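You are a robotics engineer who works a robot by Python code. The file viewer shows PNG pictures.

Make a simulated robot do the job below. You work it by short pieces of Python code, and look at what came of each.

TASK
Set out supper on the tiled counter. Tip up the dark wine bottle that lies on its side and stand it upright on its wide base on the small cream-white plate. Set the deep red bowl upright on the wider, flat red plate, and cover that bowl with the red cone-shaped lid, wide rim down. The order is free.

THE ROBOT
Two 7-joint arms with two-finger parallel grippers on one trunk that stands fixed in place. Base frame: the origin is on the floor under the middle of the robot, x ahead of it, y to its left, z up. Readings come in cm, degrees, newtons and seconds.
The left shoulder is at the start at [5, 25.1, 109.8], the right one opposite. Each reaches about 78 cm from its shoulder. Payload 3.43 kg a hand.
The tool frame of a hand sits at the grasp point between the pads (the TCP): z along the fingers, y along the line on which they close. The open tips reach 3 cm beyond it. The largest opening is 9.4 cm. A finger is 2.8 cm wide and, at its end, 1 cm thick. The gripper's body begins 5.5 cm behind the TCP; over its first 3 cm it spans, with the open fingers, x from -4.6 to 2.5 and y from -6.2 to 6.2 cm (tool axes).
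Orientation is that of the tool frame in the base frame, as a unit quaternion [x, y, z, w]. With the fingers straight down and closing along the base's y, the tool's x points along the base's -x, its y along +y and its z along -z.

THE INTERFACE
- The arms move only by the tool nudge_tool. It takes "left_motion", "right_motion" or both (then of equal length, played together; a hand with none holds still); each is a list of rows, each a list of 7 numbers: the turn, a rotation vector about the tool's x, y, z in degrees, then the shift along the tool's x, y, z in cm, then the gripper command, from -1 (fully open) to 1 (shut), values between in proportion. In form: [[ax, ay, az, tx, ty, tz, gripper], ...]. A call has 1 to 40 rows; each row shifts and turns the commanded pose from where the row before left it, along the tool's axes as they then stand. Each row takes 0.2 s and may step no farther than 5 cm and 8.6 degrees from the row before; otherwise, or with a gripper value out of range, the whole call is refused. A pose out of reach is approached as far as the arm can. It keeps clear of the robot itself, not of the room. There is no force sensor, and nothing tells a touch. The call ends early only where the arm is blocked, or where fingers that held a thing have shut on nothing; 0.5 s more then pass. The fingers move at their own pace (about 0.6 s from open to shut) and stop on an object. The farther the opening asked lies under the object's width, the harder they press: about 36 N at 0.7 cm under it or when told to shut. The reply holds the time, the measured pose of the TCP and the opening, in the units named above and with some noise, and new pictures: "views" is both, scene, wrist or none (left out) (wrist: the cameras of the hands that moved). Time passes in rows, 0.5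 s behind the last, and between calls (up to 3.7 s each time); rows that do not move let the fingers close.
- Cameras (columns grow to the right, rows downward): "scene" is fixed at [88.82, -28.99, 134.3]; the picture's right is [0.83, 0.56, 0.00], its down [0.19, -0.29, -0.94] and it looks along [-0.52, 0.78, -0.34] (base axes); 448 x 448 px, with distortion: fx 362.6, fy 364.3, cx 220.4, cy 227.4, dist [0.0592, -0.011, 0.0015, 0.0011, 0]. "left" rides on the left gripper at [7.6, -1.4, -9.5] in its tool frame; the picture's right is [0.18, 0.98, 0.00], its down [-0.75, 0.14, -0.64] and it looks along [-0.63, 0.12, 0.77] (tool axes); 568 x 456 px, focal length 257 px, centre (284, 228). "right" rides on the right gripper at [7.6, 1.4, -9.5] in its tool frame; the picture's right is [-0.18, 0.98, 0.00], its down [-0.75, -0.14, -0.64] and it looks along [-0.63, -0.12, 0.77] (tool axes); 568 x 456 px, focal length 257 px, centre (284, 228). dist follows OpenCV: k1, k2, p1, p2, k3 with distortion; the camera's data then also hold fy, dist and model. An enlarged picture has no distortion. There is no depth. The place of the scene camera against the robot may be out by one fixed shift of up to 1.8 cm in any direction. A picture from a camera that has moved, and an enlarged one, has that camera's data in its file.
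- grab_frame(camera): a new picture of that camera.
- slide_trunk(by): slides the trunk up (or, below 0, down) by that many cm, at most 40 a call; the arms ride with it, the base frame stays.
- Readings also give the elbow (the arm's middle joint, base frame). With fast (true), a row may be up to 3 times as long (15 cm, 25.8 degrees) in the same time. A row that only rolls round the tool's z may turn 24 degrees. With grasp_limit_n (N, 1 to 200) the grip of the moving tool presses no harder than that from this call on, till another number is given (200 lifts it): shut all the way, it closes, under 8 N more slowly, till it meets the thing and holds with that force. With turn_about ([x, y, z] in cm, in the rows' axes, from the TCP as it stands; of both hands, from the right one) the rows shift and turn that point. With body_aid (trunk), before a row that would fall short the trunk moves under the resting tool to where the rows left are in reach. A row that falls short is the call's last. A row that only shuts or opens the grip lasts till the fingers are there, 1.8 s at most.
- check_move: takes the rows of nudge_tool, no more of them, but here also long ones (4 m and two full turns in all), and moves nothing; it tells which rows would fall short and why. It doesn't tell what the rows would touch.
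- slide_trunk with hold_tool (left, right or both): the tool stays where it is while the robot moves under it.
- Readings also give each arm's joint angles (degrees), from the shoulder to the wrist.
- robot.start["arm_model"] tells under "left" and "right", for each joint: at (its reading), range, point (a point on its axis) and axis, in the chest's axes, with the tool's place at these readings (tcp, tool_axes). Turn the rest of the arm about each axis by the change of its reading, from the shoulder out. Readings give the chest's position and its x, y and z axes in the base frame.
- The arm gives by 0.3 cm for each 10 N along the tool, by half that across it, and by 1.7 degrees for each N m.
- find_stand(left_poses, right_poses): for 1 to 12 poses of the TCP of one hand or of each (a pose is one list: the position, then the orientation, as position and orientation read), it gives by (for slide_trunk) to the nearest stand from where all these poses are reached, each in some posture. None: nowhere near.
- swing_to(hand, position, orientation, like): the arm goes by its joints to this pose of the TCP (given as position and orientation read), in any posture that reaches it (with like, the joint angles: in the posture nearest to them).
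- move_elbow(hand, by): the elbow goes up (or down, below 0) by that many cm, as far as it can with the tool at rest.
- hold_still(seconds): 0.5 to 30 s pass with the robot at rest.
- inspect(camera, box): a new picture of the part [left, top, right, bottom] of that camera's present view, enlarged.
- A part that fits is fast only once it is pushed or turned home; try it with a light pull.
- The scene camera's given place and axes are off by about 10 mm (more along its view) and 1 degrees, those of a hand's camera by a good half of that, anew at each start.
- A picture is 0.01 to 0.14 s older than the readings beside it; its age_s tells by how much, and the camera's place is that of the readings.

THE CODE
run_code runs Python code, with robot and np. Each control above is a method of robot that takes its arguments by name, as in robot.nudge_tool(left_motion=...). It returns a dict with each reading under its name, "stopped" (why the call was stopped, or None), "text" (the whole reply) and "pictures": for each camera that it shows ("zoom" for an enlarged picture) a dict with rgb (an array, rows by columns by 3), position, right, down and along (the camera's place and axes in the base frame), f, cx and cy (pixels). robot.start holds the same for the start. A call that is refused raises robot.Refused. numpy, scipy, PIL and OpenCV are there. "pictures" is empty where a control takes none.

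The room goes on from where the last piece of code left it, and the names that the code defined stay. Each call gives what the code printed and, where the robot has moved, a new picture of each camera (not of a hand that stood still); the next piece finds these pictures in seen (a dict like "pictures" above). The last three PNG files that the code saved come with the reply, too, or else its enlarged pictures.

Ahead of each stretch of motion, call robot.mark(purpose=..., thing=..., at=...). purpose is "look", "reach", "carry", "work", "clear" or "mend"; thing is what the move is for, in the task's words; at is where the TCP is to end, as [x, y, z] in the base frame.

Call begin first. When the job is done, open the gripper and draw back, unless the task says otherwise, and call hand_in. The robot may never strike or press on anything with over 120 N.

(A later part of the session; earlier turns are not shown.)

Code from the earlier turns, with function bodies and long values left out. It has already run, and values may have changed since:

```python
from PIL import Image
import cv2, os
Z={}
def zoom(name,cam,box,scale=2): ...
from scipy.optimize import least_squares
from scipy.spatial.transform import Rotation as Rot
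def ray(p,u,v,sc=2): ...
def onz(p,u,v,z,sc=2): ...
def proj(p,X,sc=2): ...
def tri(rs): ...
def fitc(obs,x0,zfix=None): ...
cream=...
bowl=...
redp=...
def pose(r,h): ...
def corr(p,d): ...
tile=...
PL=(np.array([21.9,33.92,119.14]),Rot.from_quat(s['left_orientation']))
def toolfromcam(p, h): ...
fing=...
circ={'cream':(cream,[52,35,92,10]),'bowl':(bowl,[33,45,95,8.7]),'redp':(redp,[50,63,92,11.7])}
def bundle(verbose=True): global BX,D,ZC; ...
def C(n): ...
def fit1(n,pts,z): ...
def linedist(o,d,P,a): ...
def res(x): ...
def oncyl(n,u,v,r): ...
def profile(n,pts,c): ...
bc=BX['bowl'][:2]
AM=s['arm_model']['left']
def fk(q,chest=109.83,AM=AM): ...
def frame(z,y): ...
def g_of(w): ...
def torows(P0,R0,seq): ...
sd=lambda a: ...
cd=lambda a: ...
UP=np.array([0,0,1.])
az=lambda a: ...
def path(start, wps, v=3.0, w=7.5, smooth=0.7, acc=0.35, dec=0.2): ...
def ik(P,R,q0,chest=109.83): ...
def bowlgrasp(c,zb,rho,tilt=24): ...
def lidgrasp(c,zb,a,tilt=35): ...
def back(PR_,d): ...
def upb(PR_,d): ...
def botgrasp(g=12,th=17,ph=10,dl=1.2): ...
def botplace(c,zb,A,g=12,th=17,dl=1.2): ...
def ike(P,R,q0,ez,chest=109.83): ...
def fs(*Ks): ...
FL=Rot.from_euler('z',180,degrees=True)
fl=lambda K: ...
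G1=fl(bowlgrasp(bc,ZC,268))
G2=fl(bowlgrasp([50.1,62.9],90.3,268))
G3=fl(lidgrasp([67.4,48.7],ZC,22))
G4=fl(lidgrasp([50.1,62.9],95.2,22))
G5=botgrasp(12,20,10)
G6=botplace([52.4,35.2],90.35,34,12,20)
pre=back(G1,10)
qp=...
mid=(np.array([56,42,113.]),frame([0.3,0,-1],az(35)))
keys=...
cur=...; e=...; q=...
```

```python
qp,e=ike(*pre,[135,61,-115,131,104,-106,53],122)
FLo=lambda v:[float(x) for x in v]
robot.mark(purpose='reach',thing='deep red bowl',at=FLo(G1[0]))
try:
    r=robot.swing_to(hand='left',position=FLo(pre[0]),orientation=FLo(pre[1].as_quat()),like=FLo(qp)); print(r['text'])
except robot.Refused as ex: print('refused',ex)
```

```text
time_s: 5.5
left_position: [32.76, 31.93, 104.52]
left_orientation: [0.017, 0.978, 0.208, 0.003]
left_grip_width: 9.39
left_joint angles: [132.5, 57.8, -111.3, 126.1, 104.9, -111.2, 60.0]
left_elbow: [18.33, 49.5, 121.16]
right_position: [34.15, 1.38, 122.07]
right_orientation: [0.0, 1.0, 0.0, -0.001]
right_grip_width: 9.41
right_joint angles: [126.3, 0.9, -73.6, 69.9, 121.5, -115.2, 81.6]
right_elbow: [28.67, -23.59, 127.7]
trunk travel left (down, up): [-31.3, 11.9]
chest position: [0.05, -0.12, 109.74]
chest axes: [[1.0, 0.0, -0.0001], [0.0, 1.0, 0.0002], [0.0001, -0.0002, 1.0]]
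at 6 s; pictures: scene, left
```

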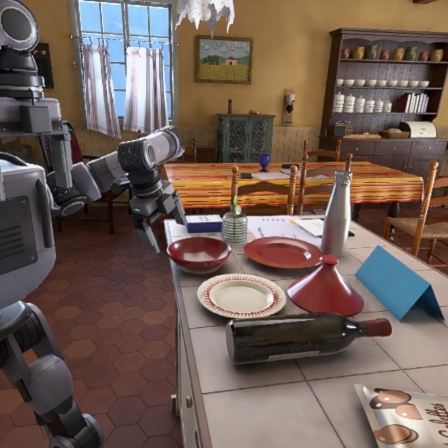

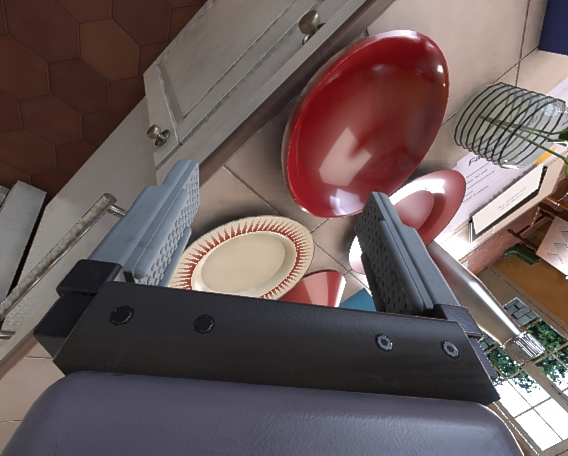

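```python
def circle(c,z,r,n=72):
    t=np.linspace(0,2*np.pi,n,endpoint=False); return np.c_[c[0]+r*np.cos(t),c[1]+r*np.sin(t),np.full(n,z)]
def overlay(n,sets,out=None):
    p=C(n); im=cv2.resize(Z[n]['rgb'],None,fx=2,fy=2,interpolation=cv2.INTER_CUBIC)
    for X in sets:
        X=np.atleast_2d(X); X=X[(X-p['position'])@p['along']>1]
        for u,v in proj(p,X):
            if abs(u)<5000 and abs(v)<5000: cv2.circle(im,(int(u),int(v)),1,(0,255,0),-1)
    Image.fromarray(im).save((out or n)+'.png')
def model(): return [circle(BX[k][:2],BX[k][2],BX[k][3]) for k in circ]+[[*BX[k][:2],ZC] for k in tile]
r1=r
zoom('l2_bowl','left',[220,20,480,228]); overlay('l2_bowl',model())
zoom('l2_pl','left',[160,130,400,322]); overlay('l2_pl',model())
zoom('s2_grip','scene',[125,180,215,270])
P,R=pose(r,'left'); tips=np.array([[1.36,4.7,3],[-1.36,4.7,3],[1.36,-4.7,3],[-1.36,-4.7,3]])
overlay('s2_grip',[P+R.apply(tips)]); print(proj(C('s2_grip'),P+R.apply(tips)))
```

```text
l2_bowl (456, 568, 3) 561.1 139.8 455.2
l2_pl (456, 568, 3) 607.9 293.5 232.7
s2_grip (448, 448, 3) 1809.9 474.7 236.1
[[510.39019866 430.55306719]
 [592.36958054 453.28271881]
 [268.7834479  674.01793953]
 [351.72120625 702.43429969]]
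at 6 s; pictures: l2_bowl.png, l2_pl.png, s2_grip.png
```

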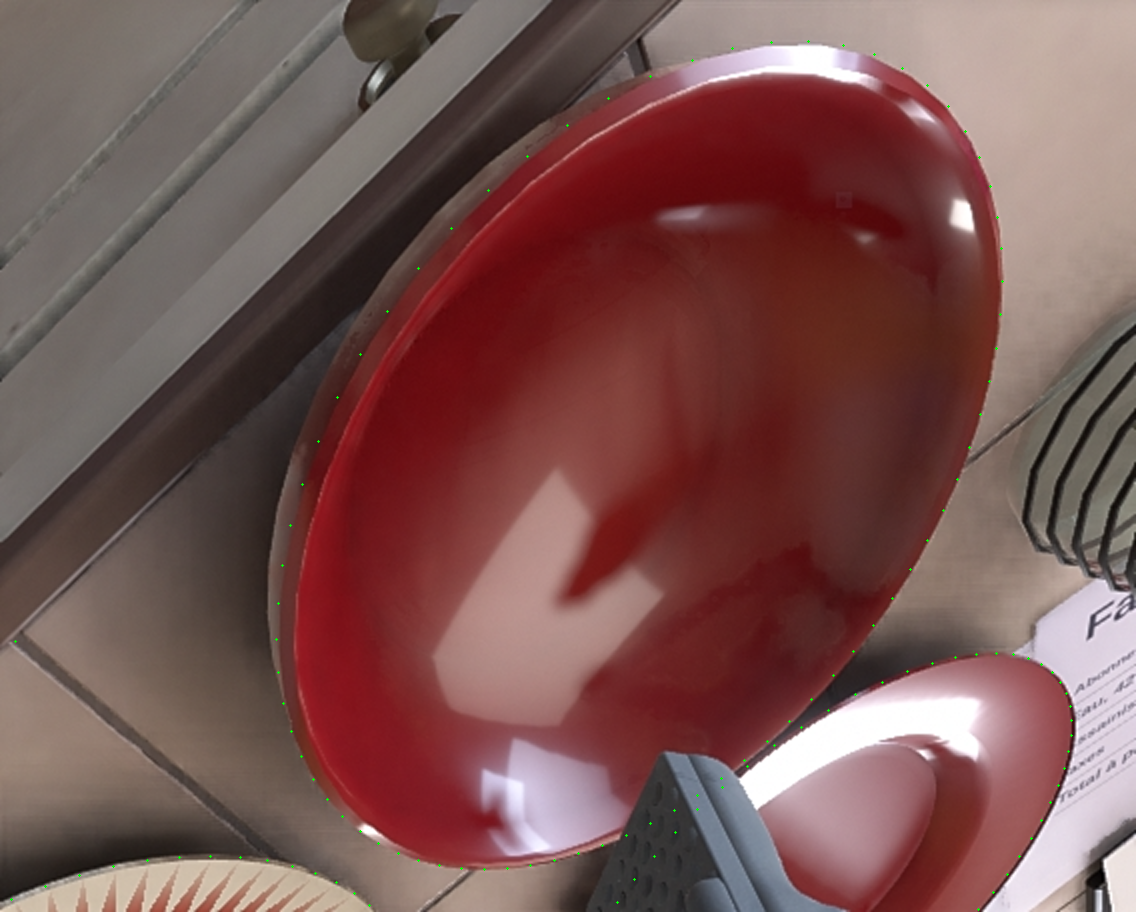

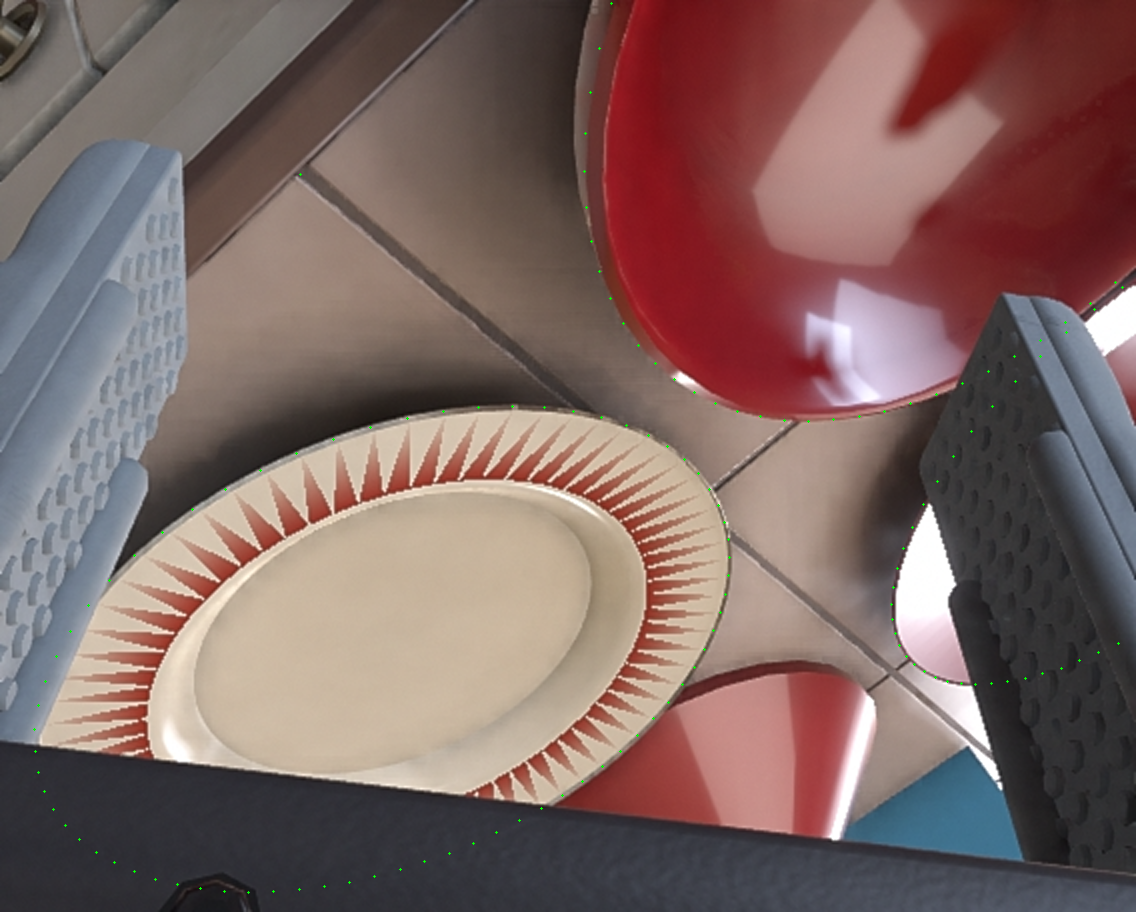

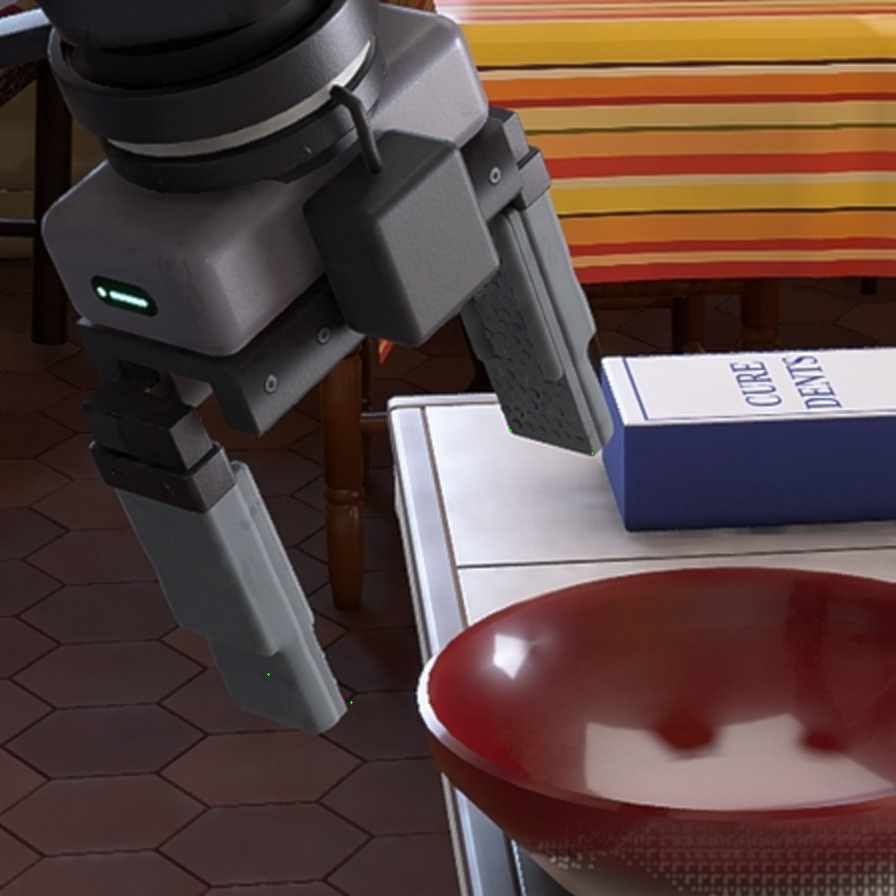

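```python
circ['bowl_in']=({'l2_bowl':[(296,640),(310,520),(430,277),(540,172),(660,100),(790,73),(900,98),(470,860)],
'l_bowl':[(103,545),(125,420),(200,285),(330,180),(480,112),(630,93),(760,112),(880,168),(975,270),(1018,430)],
's_bowl':[(83,450),(130,505),(215,542),(300,556),(385,561),(510,549),(620,517)]},[33.25,44.9,94.8,8.4])
bowl['l2_bowl']=[(800,43),(900,72),(975,155),(1002,280),(968,460),(890,605),(480,869)]
bowl['l_all']=[(852,280),(580,530),(430,487),(790,165)]
redp['l2_bowl']=[(1000,653),(1076,725),(880,684),(1035,850)]; redp['l2_pl']=[(893,605),(960,684)]
cream['l2_pl']=[(515,404),(732,555),(200,505),(350,433),(660,720)]
tile['E1']['l2_pl']=(301,174)
circ['cream_well']=({'s_plates':[(161,570),(320,491),(497,590),(230,502),(430,513)],'l_all':[(154,585),(270,503),(394,592),(285,672)],'r_all':[(635,450),(905,232),(991,300),(735,531)],'l2_pl':[(194,690),(592,575),(320,772),(460,735),(540,505),(290,548)]},[52.4,35.2,90.3,6])
P,R=pose(r1,'left'); fing+= [('s2_grip',(P,R),1,4.7,(510,432)),('s2_grip',(P,R),-1,4.7,(592,455))]
bundle(False)
def chk(cur,keys): return robot.check_move(left_motion=torows(cur[0],cur[1],[(K[0],K[1],0) for K in keys]))['text']
print(chk(pre,keys))
```

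```text
cam [[-0.5   0.41  1.18  0.53  0.65 -1.14]
 [-0.01 -0.37 -0.15 -0.14 -0.73 -0.32]
 [-0.   -0.    0.14 -0.22  0.14  1.09]]
w,tip,zc [ 1.36  2.96 89.98] [0.03 0.08 0.13]
E1 [37.15 32.28] [0.1  0.09]
E2 [49.17 20.2 ] [0.14 0.1 ]
E3 [61.28  8.14] [0.22 0.12]
Em1 [13.02 56.39] [0.12 0.16]
knob [44.24 26.22 63.99] [0.2  0.17 0.29]
cream [52.33 35.12 92.    9.99] [0.14 0.12 0.11 0.05]
bowl [33.26 44.84 94.81  8.73] [0.09 0.14 0.11 0.06]
redp [49.96 63.02 92.15 11.46] [0.13 0.18 0.11 0.06]
bowl_in [33.21 44.82 94.92  8.39] [0.08 0.1  0.11 0.05]
cream_well [52.32 35.17 90.46  5.93] [0.15 0.11 0.12 0.04]
every row is in reach
at 6 s; pictures: scene
```

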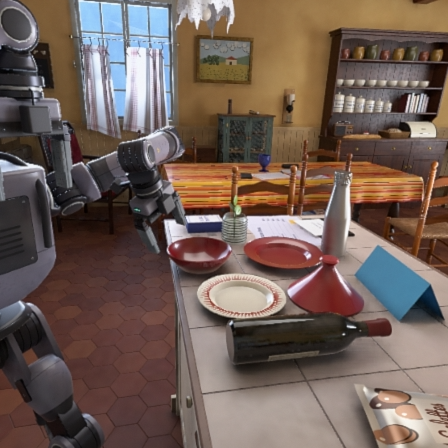

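```python
cur=(pre[0],pre[1],-1.0); last=r1
def show(r):
    P,R=pose(r,'left')
    print('stopped',r['stopped'],'t',r['time_s'],'P',P,'dP',(P-cur[0]).round(2),'dR',np.degrees((cur[1].inv()*R).as_rotvec()).round(2),'w',r['left_grip_width'],'q',r['left_joint angles'],'elb',r['left_elbow'],'chest',r['chest position'])
def play(seq,**kw):
    global cur,last
    r=robot.nudge_tool(left_motion=torows(cur[0],cur[1],seq),**kw); cur=seq[-1]; last=r; show(r)
    if r['stopped']: print(r['text'])
    return r
def go(wps,g0=None,nk={},**kw):
    st=cur if g0 is None else (cur[0],cur[1],g0)
    return play(path(st,wps,**kw),**nk)
def grip(g,**kw): return play([(cur[0],cur[1],g)],**kw)
bc=np.array([33.23,44.83])
G1=fl(bowlgrasp(bc,90.0,268))
go([(*G1,g_of(3.0))],g0=g_of(3.0),v=2.2)
zoom('s3_grip','scene',[150,205,240,295]); zoom('l3','left',[180,40,460,264])
```

```text
stopped None t 7.6 P [32.94 35.79 95.57] dP [ 0.02 -0.07  0.03] dR [-0.01  0.07  0.01] w 3.01 q [126.1, 66.3, -123.5, 130.9, 87.8, -101.7, 57.4] elb [16.51, 51.57, 116.88] chest [0.08, 0.05, 109.84]
s3_grip (448, 448, 3) 1808.2 350.4 112.2
l3 (456, 568, 3) 521.1 211.0 382.2
at 8 s; pictures: scene, left, s3_grip.png, l3.png
```

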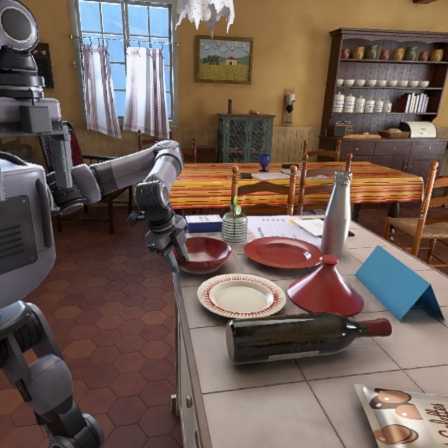

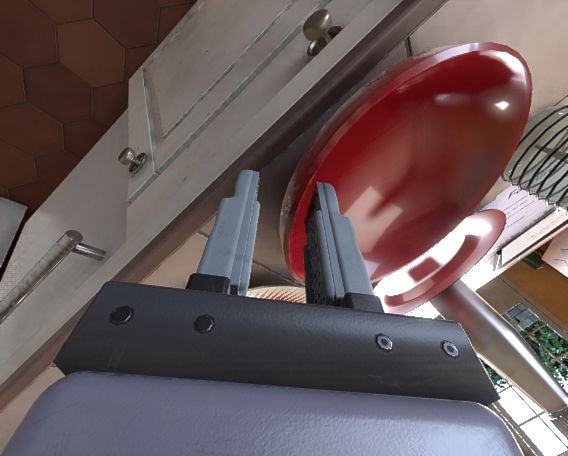

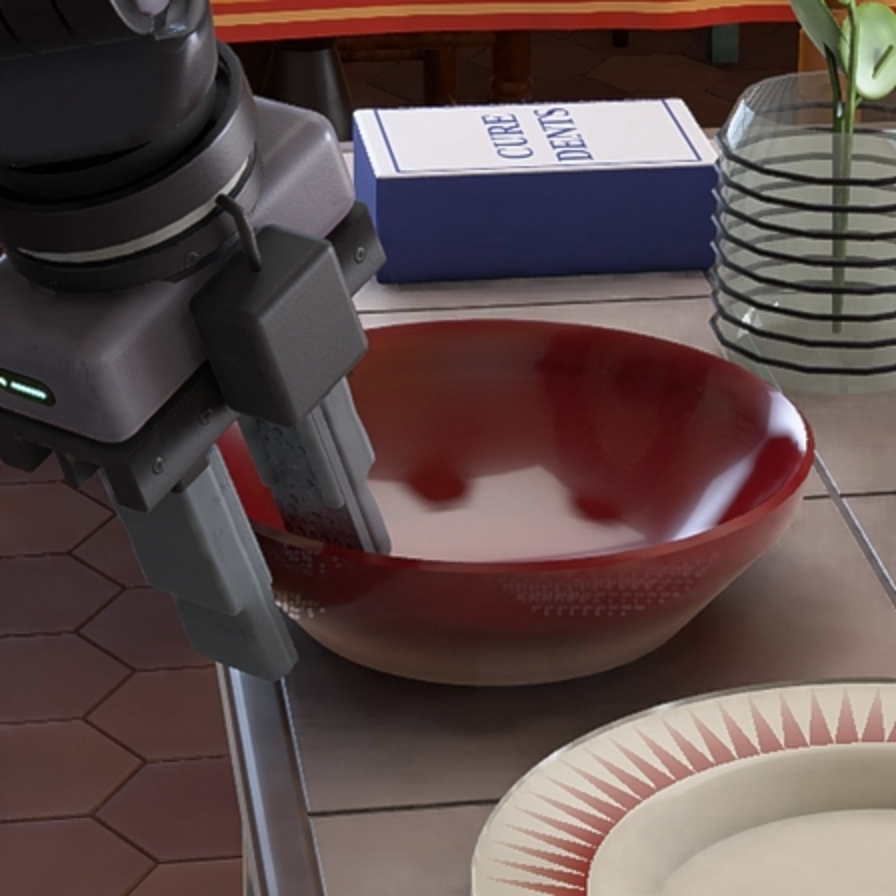

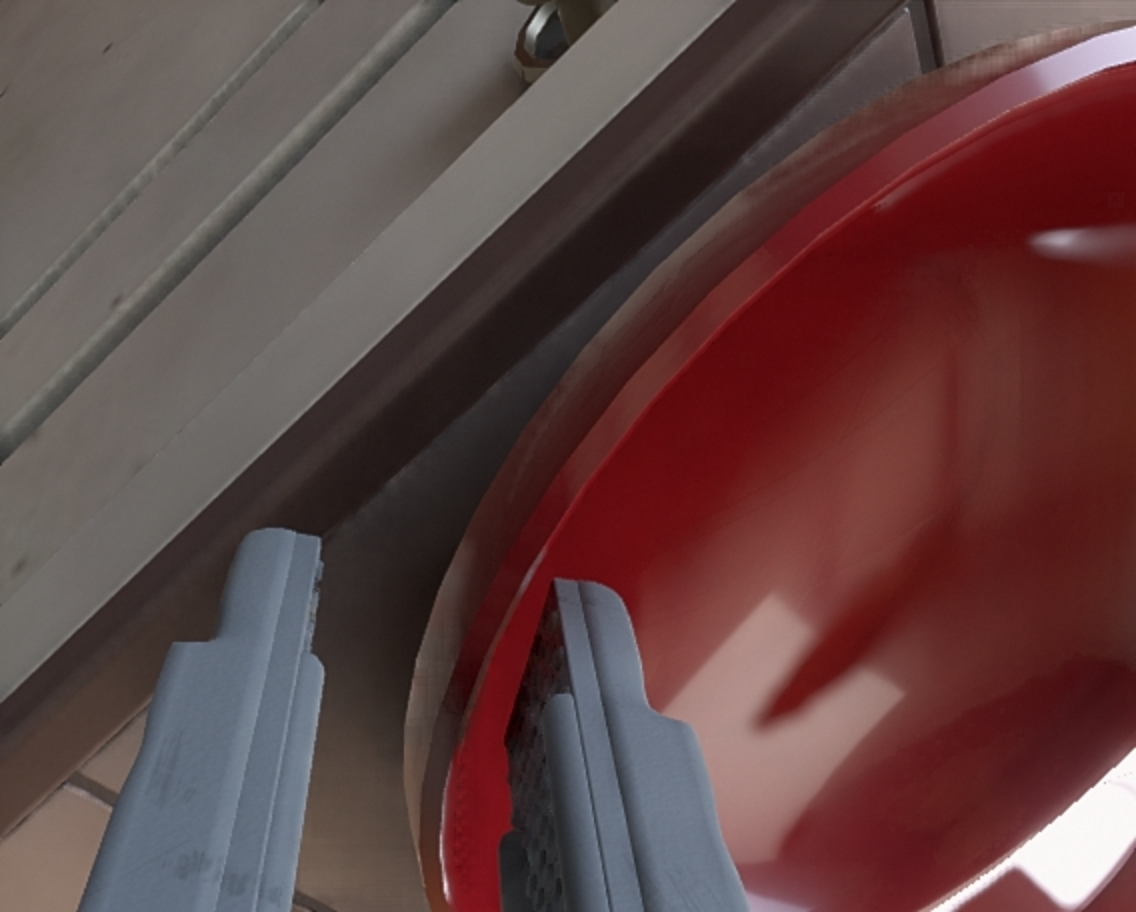

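```python
zoom('l3b','left',[220,30,560,303]); overlay('l3b',model())
grip(1.0)
zoom('l4','left',[220,30,560,303]); overlay('l4',model())
zoom('s4','scene',[150,205,240,295]); overlay('s4',model())
```

```text
l3b (456, 568, 3) 429.0 106.9 330.7
stopped None t 8.4 P [32.89 35.87 95.69] dP [-0.03  0.01  0.15] dR [-0.24 -0.21 -0.29] w 0.68 q [126.3, 66.4, -123.3, 130.9, 87.7, -101.9, 57.5] elb [16.51, 51.57, 116.88] chest [0.06, 0.04, 109.84]
l4 (456, 568, 3) 429.0 106.9 330.7
s4 (448, 448, 3) 1808.2 350.4 112.2
at 8 s; pictures: scene, left, l3b.png, l4.png, s4.png
```

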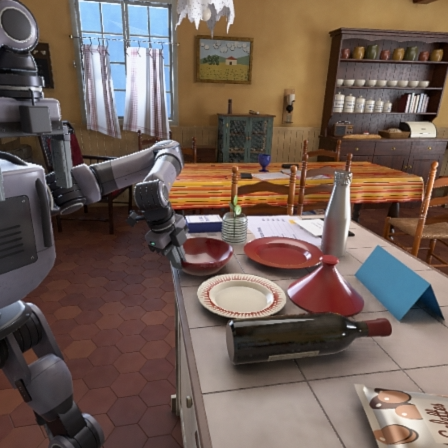

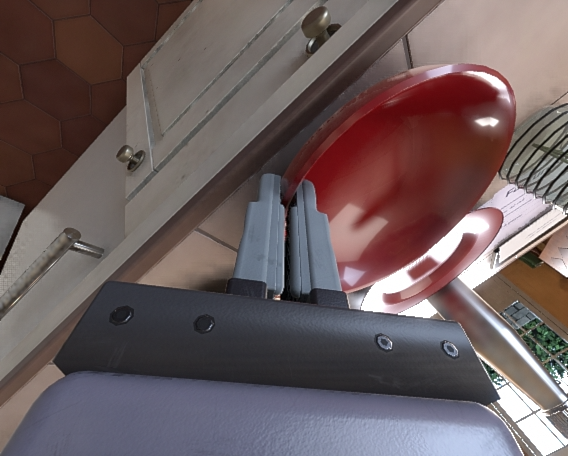

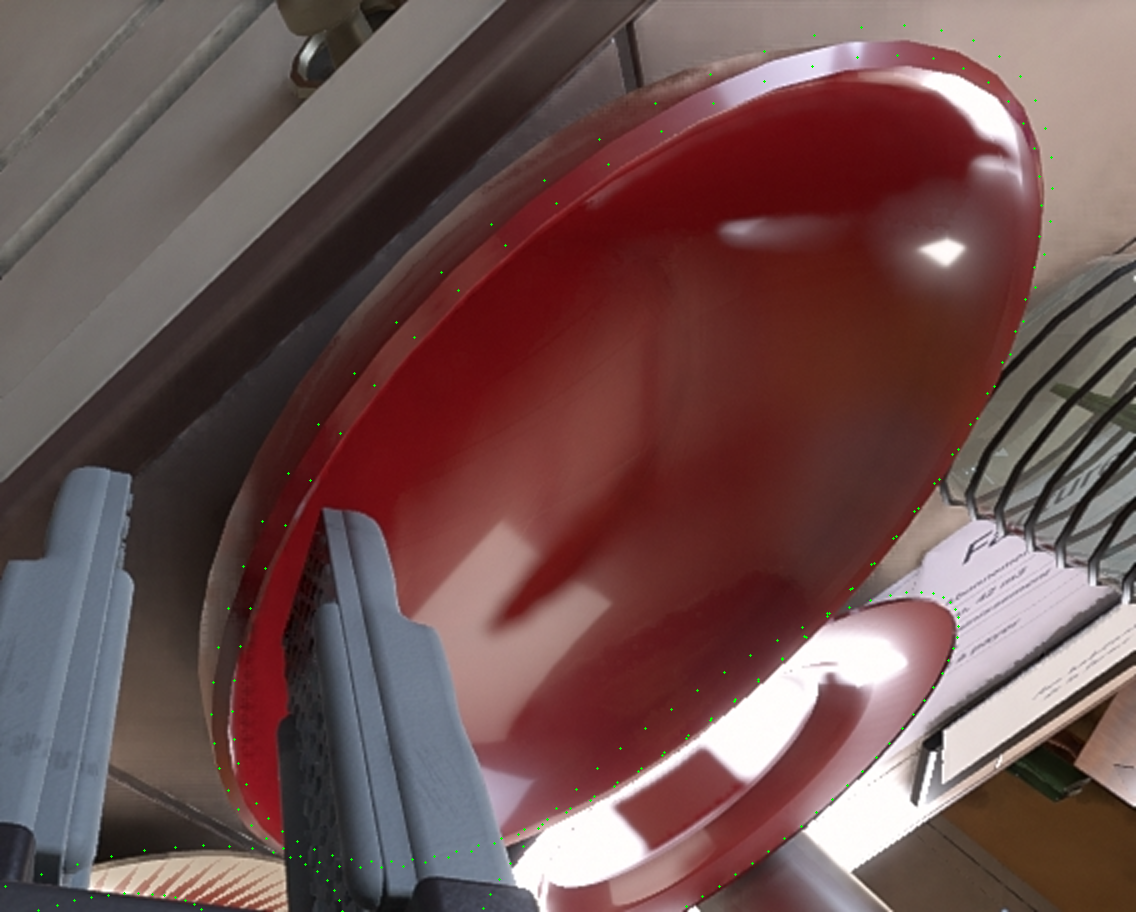

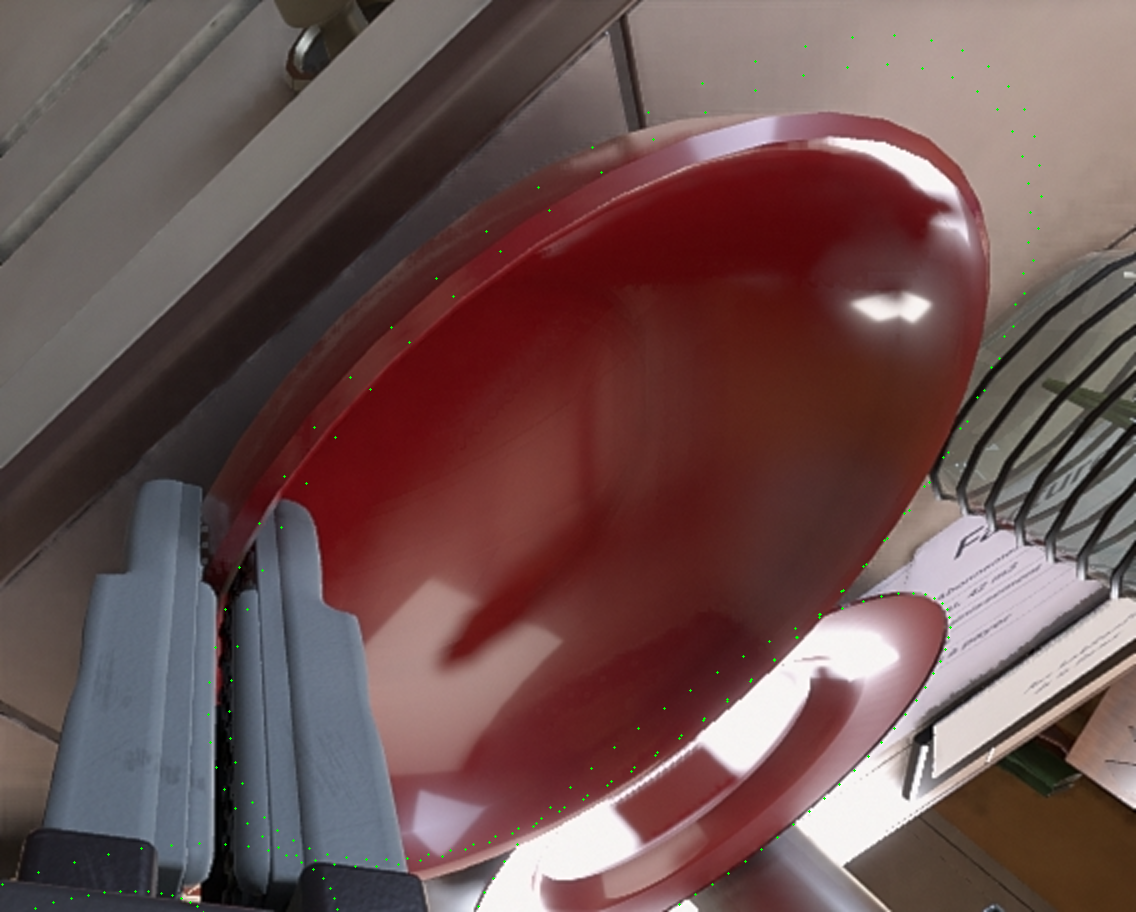

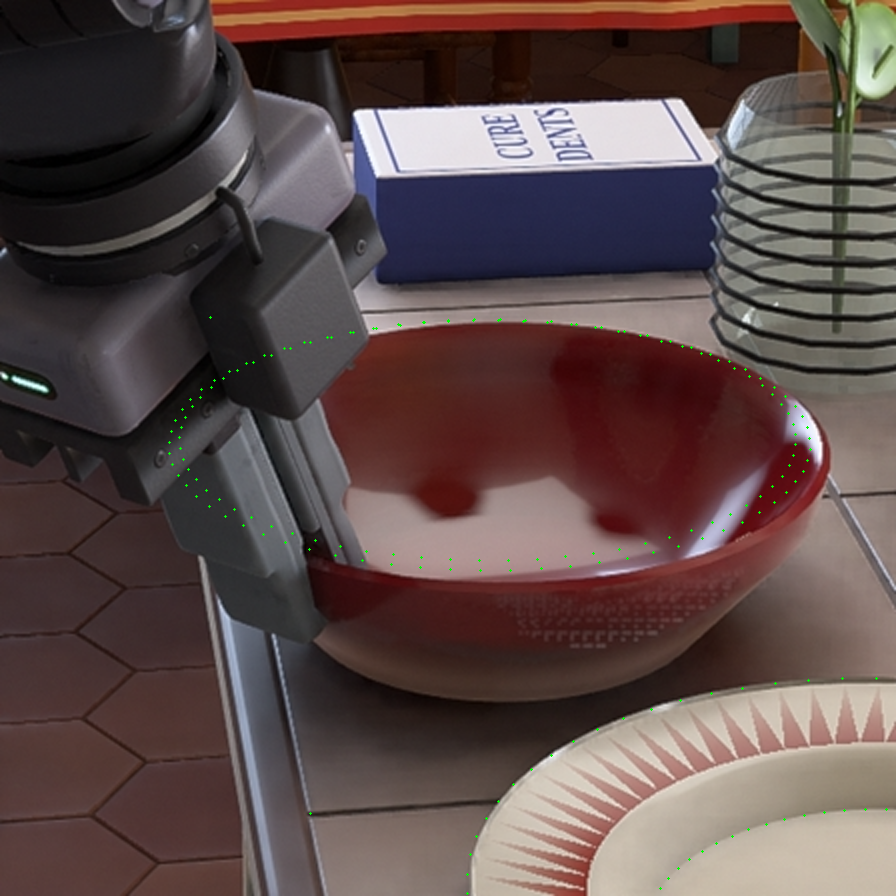

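```python
rc=BX['redp'][:2].copy()
G2=fl(bowlgrasp(rc-[0.7,0],90.46,268))
robot.mark(purpose='carry',thing='deep red bowl',at=FLo(G2[0]))
go([(G1[0]+[0.2,0.1,3],G1[1],1),(G1[0]+[2.5,1.2,6],G1[1],1)],v=1.6)
zoom('l5','left',[220,30,560,303]); zoom('s5','scene',[160,180,250,270])
```

```text
stopped None t 11.2 P [ 35.4   37.1  101.57] dP [-0.02  0.04  0.03] dR [0.57 0.06 0.  ] w 0.47 q [130.8, 65.2, -117.8, 122.1, 93.8, -108.0, 48.6] elb [16.45, 51.36, 118.12] chest [0.1, 0.07, 109.84]
l5 (456, 568, 3) 429.0 106.9 330.7
s5 (448, 448, 3) 1806.6 300.5 236.1
at 11 s; pictures: scene, left, l5.png, s5.png
```

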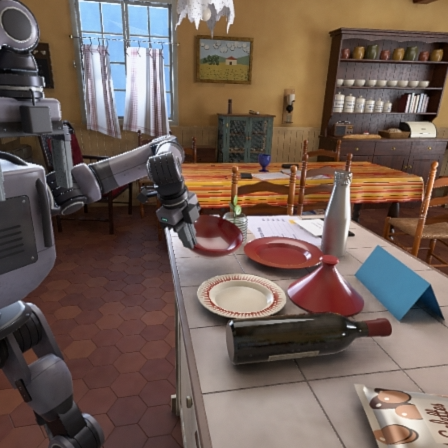

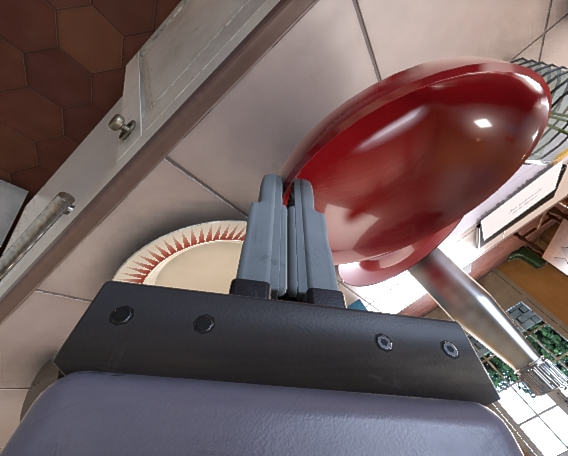

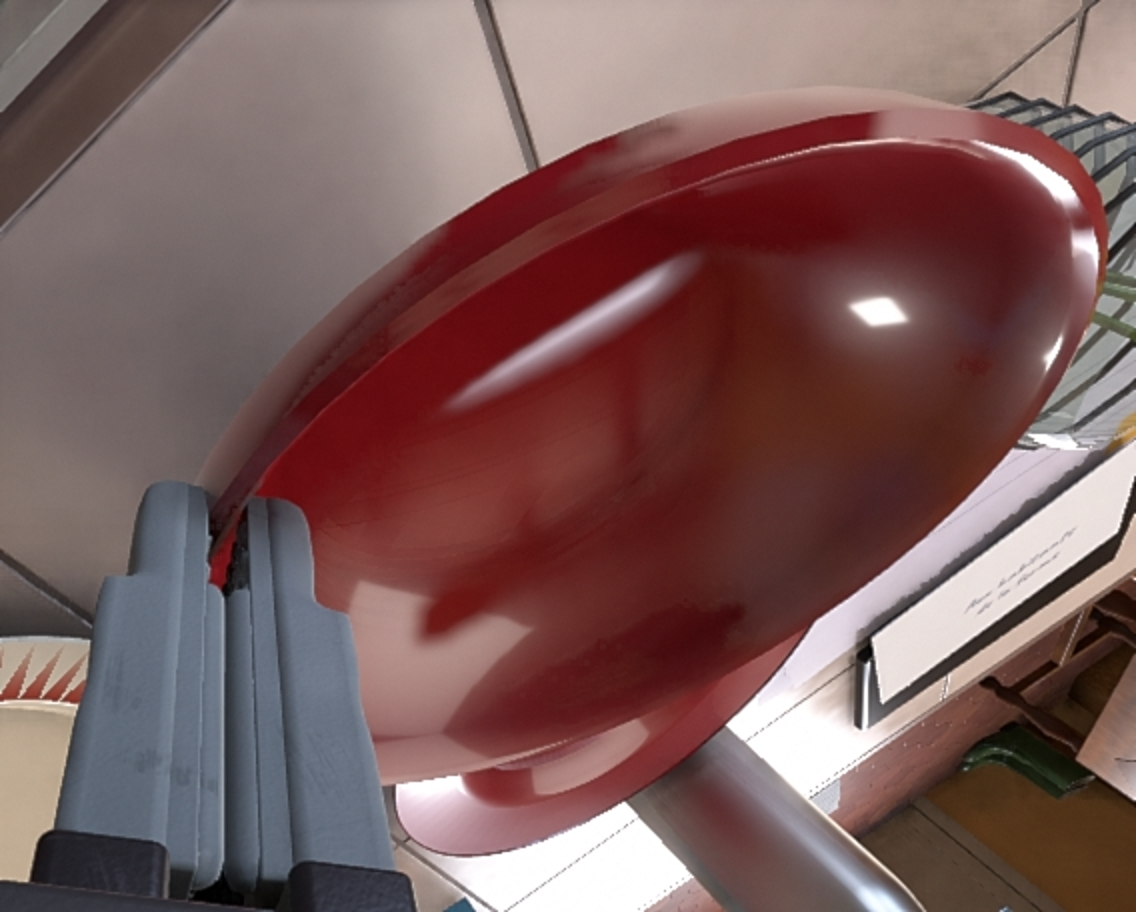

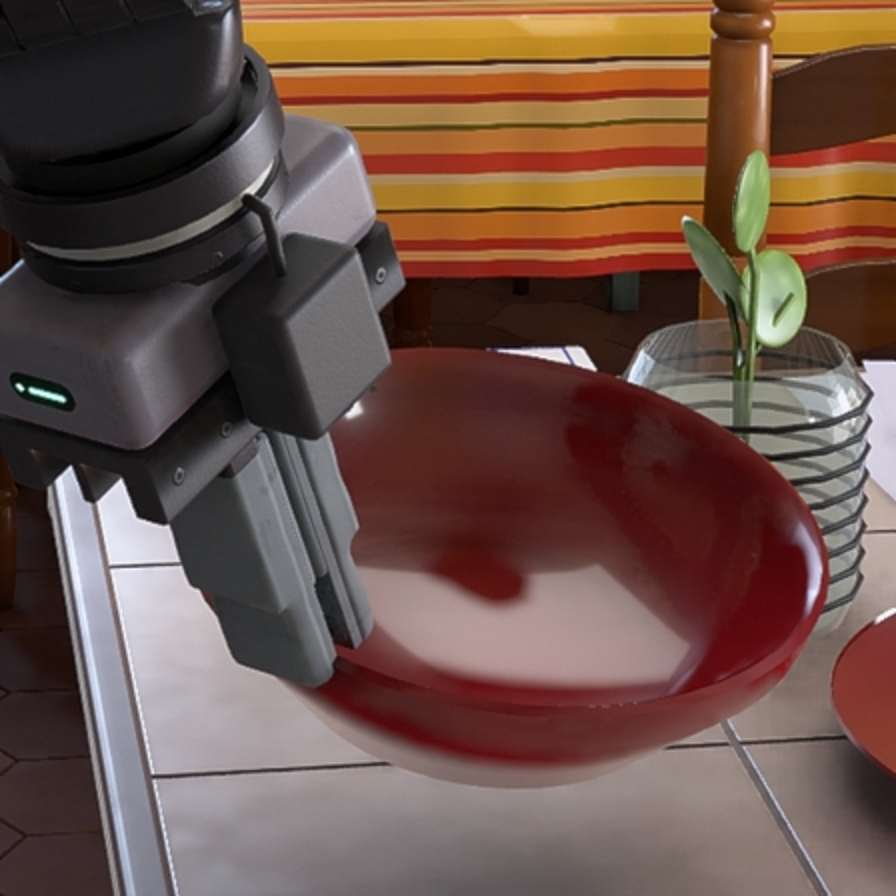

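```python
def fitpose(obs,c0,n0=(0,0)):
    # obs: list of (picture, radius, height below top, points)
    def f(x):
        n=np.array([x[3],x[4],1]);n/=np.linalg.norm(n);r=[]
        for name,rad,dz,pts in obs:
            c=x[:3]+n*dz; e1=np.cross([0,1,0],n);e1/=np.linalg.norm(e1);e2=np.cross(n,e1)
            t=np.linspace(0,2*np.pi,361); X=c+rad*(np.outer(np.cos(t),e1)+np.outer(np.sin(t),e2)); U=proj(C(name),X)
            sc=np.linalg.norm(c-Z[name]['position'])/(2*Z[name]['f'])
            for uv in pts:
                i=np.argmin(np.linalg.norm((U[:-1]+U[1:])/2-uv,axis=1)); d=U[i+1]-U[i]; d/=np.linalg.norm(d); e=uv-U[i]
                r.append((d[0]*e[1]-d[1]*e[0])*sc)
        return np.array(r)
    so=least_squares(f,np.r_[c0,n0].astype(float),diff_step=None); x=so.x; n=np.array([x[3],x[4],1]);n/=np.linalg.norm(n)
    print('c',x[:3].round(2),'n',n.round(3),'tilt %.1f'%np.degrees(np.arccos(n[2])),'rms %.3f'%so.fun.std()); return x[:3],n
obs=[('l5',8.39,0,[(265,475),(330,405),(450,310),(580,235),(700,183),(820,150),(920,141),(1010,157),(1070,205),(1088,260)]),
('l5',8.73,-.1,[(1107,235),(1060,385),(1010,455),(920,545),(815,620),(465,773)]),
('s5',8.39,0,[(400,678),(500,698),(600,705),(700,693)]),
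('s5',8.73,-.1,[(430,347),(600,370),(720,425),(800,495),(828,580),(800,650)])]
c5,n5=fitpose(obs,[36,46,100],(0.1,-.1))
fitpose(obs[:2],c5,n5[:2]);fitpose(obs[2:],c5,n5[:2])
P,R=pose(last,'left')
e1=np.cross([0,1,0],n5);e1/=np.linalg.norm(e1);e2=np.cross(n5,e1)
for t in range(245,300,5): print(t,R.inv().apply(c5+8.55*(cd(t)*e1+sd(t)*e2)-P).round(2))
zoom('l6','left',[220,30,560,303]); zoom('s6','scene',[170,215,230,275])
print(robot.grab_frame(camera='left')['text'])
```

```text
c [36.17 46.16 99.87] n [ 0.228 -0.112  0.967] tilt 14.7 rms 0.058
c [36.17 46.07 99.92] n [ 0.226 -0.11   0.968] tilt 14.6 rms 0.026
c [36.11 46.39 99.85] n [ 0.252 -0.1    0.963] tilt 15.7 rms 0.043
245 [2.99 0.47 2.07]
250 [2.32 0.15 2.14]
255 [ 1.62 -0.1   2.24]
260 [ 0.91 -0.3   2.35]
265 [ 0.19 -0.44  2.49]
270 [-0.53 -0.51  2.64]
275 [-1.26 -0.53  2.82]
280 [-1.98 -0.48  3.01]
285 [-2.68 -0.37  3.22]
290 [-3.37 -0.2   3.45]
295 [-4.04  0.03  3.69]
l6 (456, 568, 3) 429.0 106.9 330.7
s6 (448, 448, 3) 2706.4 376.1 93.5
taken
at 11 s; pictures: l6.png, s6.png
```

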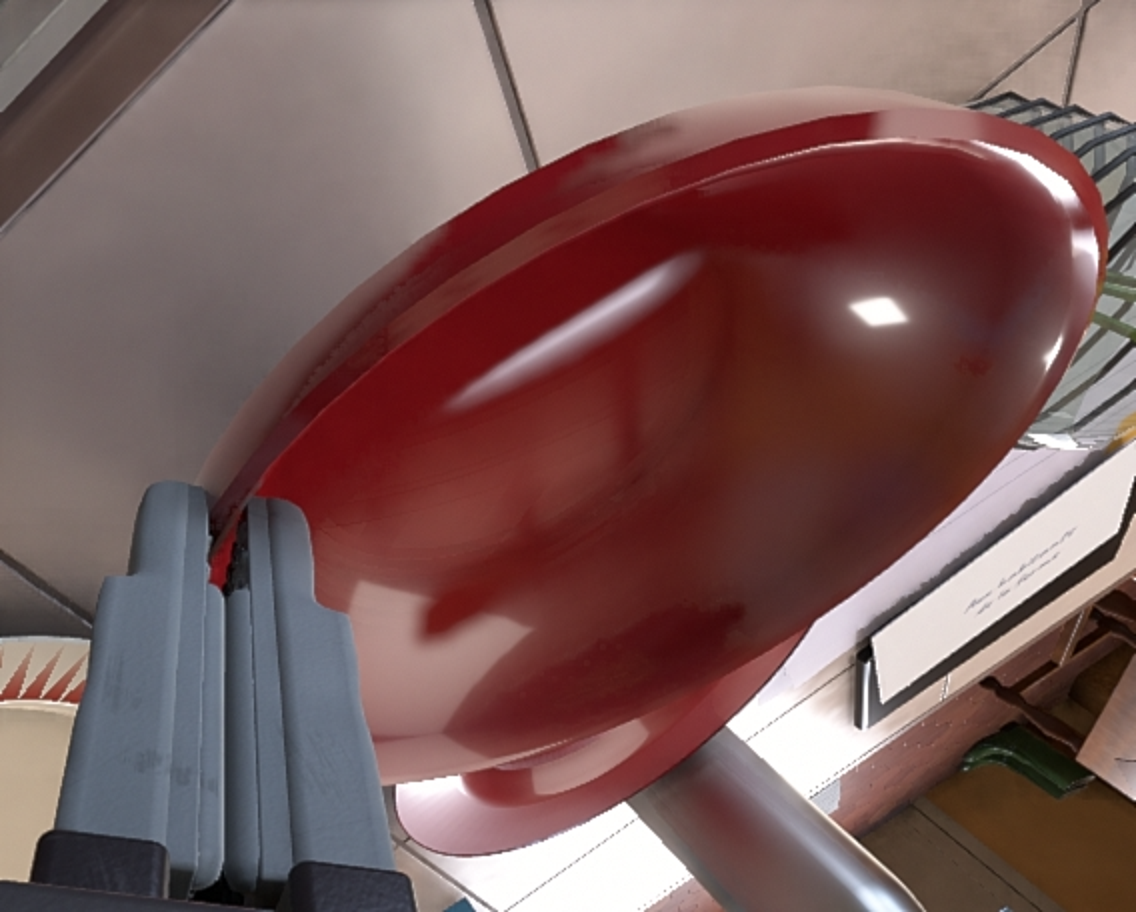

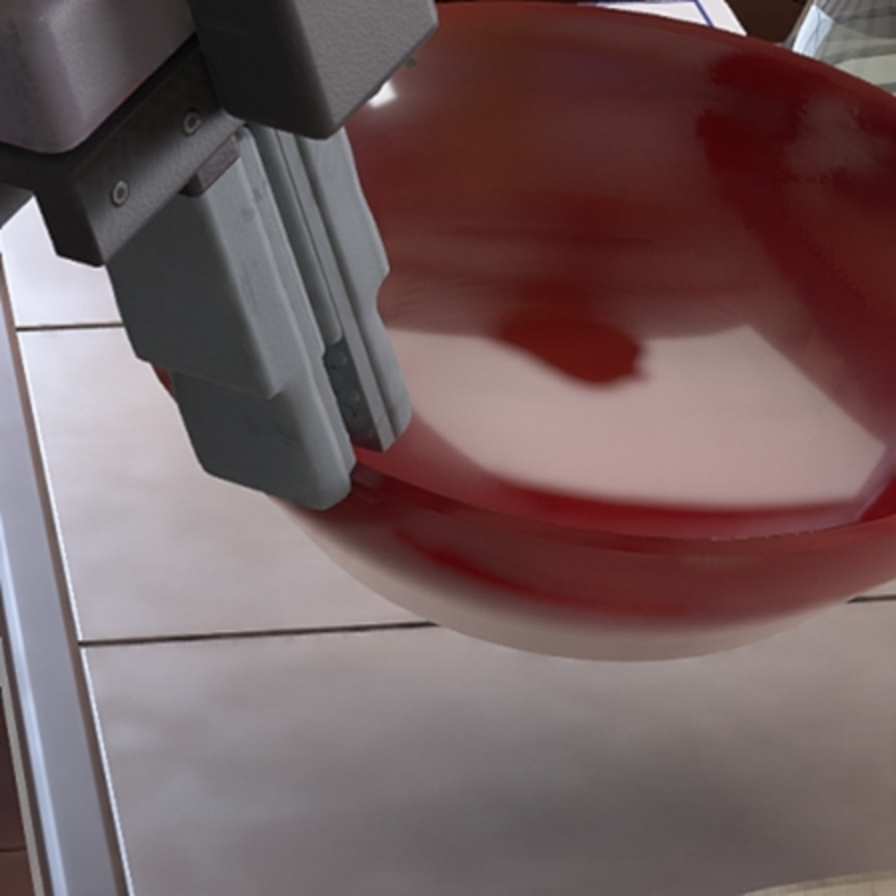

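```python
def align(n):
    ax=np.cross(n,UP); return Rot.from_rotvec(ax/np.linalg.norm(ax)*np.arccos(n[2]))
def carry_pose(c_now,c_new,Q,base=None):
    base=base or cur
    return np.array(c_new)+Q.apply(base[0]-c_now), Q*base[1]
Q=align(n5); I=Rot.identity(); Qh=Rot.from_rotvec(Q.as_rotvec()*0.7)
W1=carry_pose(c5,[45.5,57,99.9],I); W2=carry_pose(c5,[49.5,62.3,99.0],Qh); W3=carry_pose(c5,[*rc,90.46+4.9+1.2],Q)
print(W1[0],W2[0],W3[0],chk(cur,[W1,W2,W3]))
robot.mark(purpose='carry',thing='deep red bowl',at=FLo(W3[0]-UP*1.2))
go([(*W1,1),(*W2,1),(*W3,1)],v=1.6,w=2.5,acc=0.15,dec=0.15)
zoom('l7','left',[220,30,560,303]); zoom('s7','scene',[236,200,330,294])
```

```text
[ 44.74607672  47.89881077 101.56985849] [ 48.42937633  53.35421139 101.23944281] [48.72264508 54.15200202 99.02239733] every row is in reach
stopped None t 16.6 P [48.67 54.12 98.93] dP [-0.05 -0.03 -0.09] dR [0.13 0.23 0.16] w 0.47 q [121.5, 69.2, -119.1, 83.6, 80.6, -82.7, 13.3] elb [15.78, 52.3, 115.22] chest [0.1, 0.08, 109.79]
l7 (456, 568, 3) 429.0 106.9 330.7
s7 (448, 448, 3) 1740.0 -74.7 130.6
at 17 s; pictures: scene, left, l7.png, s7.png
```

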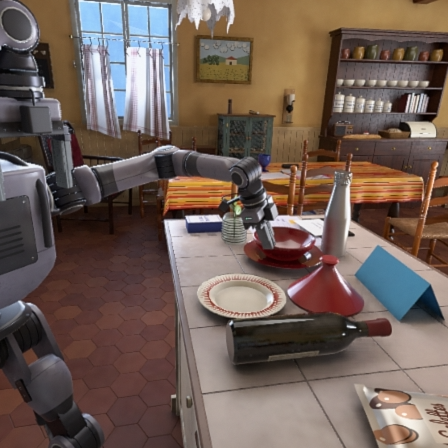

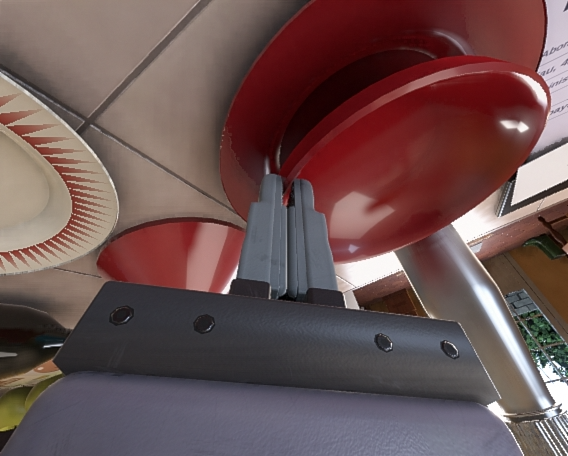

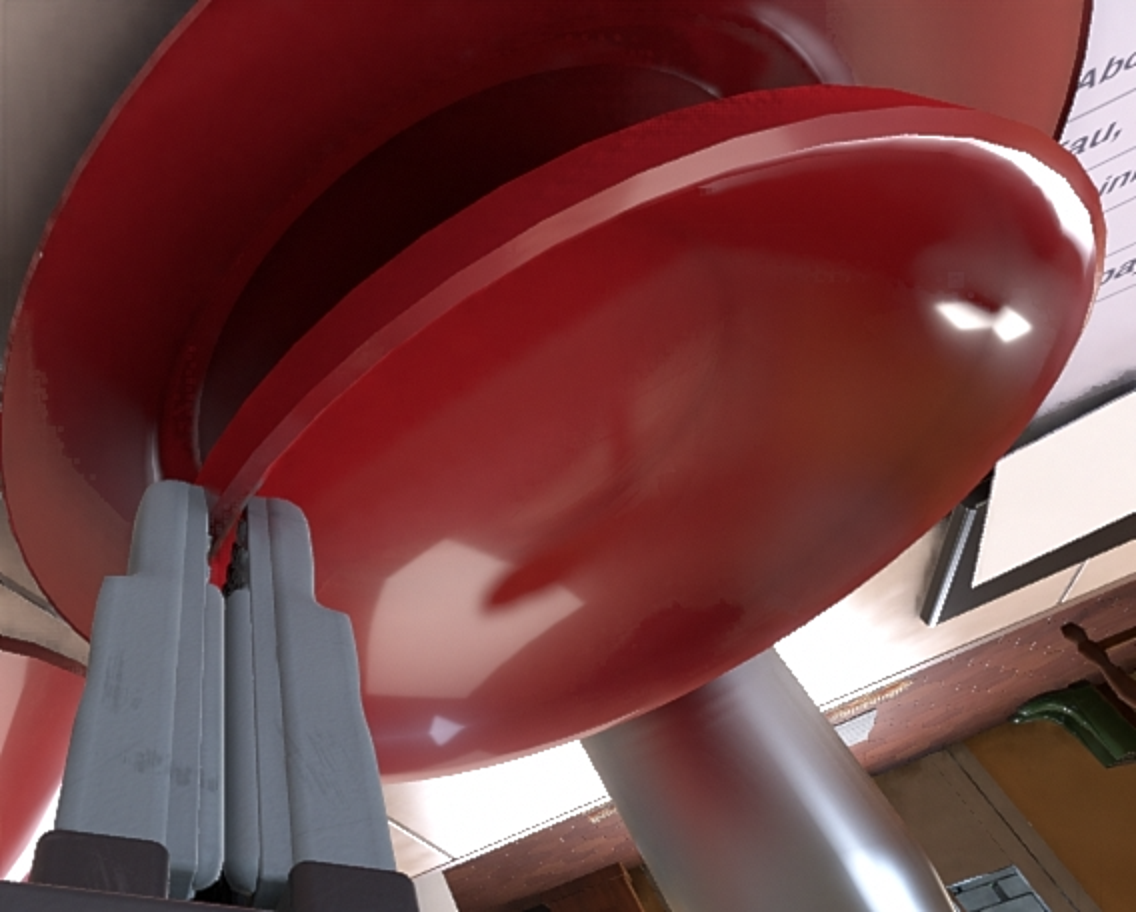

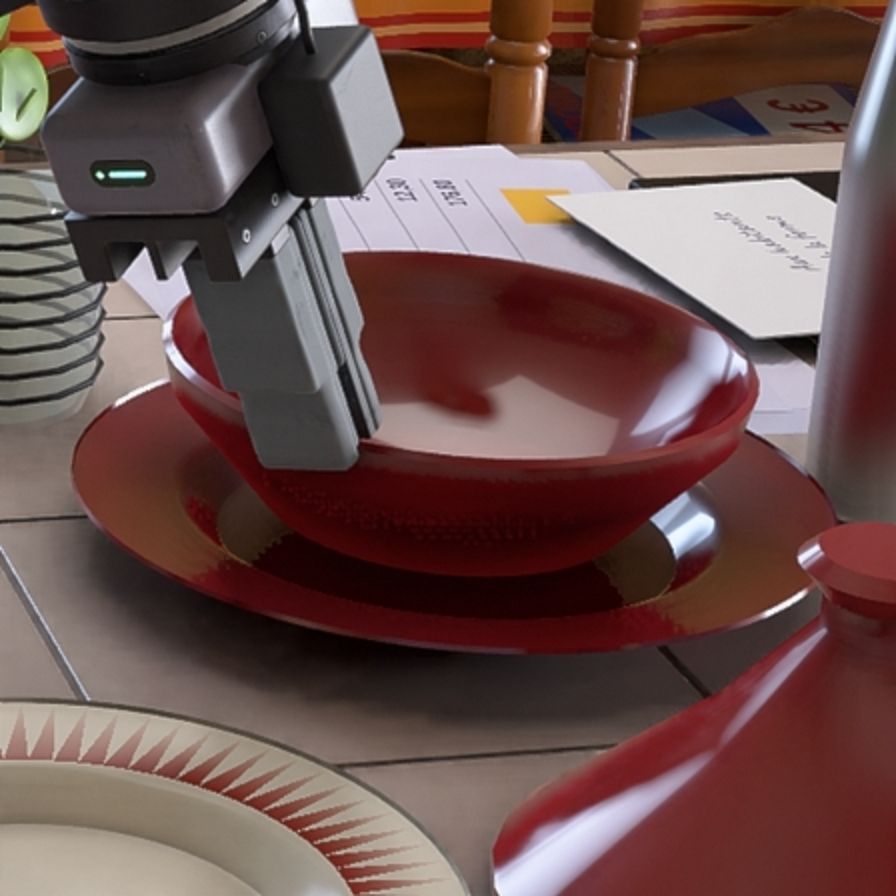

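```python
obs=[('l7',8.39,0,[(265,475),(330,404),(450,308),(580,232),(700,180),(820,147),(920,137),(1010,153),(1070,203),(1087,258)]),
('l7',8.73,-.1,[(1105,232),(1060,380),(1010,450),(920,540),(815,615),(465,770)]),
('s7',8.39,0,[(400,448),(500,459),(600,458),(700,432),(178,335)]),
('s7',8.73,-.1,[(400,250),(550,268),(680,310),(760,385),(164,335)])]
c7,n7=fitpose(obs,[50,63,96.5]); fitpose(obs[:2],c7);fitpose(obs[2:],c7)
fitpose([('l7',11.46,0,[(198,0),(100,128),(35,265),(0,400),(40,570),(1090,10),(1060,135)]),('s7',11.46,0,[(70,470),(560,654),(300,620),(780,610),(130,395)])],[50,63,92.1])
```

```text
c [49.9  62.92 96.61] n [ 0.008 -0.004  1.   ] tilt 0.5 rms 0.042
c [49.9  62.91 96.65] n [ 0.002 -0.004  1.   ] tilt 0.2 rms 0.030
c [50.07 62.52 96.8 ] n [0.019 0.004 1.   ] tilt 1.1 rms 0.029
c [49.81 63.18 91.93] n [0.008 0.015 1.   ] tilt 0.9 rms 0.050
at 17 s; pictures: none, as the robot has not moved
```

```python
go([(cur[0]+[0,0.1,-1.4],cur[1],1)],v=0.7,smooth=0.3)
zoom('l8','left',[220,30,560,303]); zoom('s8','scene',[236,200,330,294])
```

```text
stopped None t 17.9 P [48.77 54.27 97.72] dP [0.05 0.02 0.1 ] dR [0.03 0.32 0.3 ] w 0.47 q [120.0, 69.8, -119.4, 84.1, 79.7, -81.0, 13.9] elb [15.83, 52.62, 114.79] chest [0.1, 0.07, 109.79]
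l8 (456, 568, 3) 429.0 106.9 330.7
s8 (448, 448, 3) 1740.0 -74.7 130.6
at 18 s; pictures: scene, left, l8.png, s8.png
```

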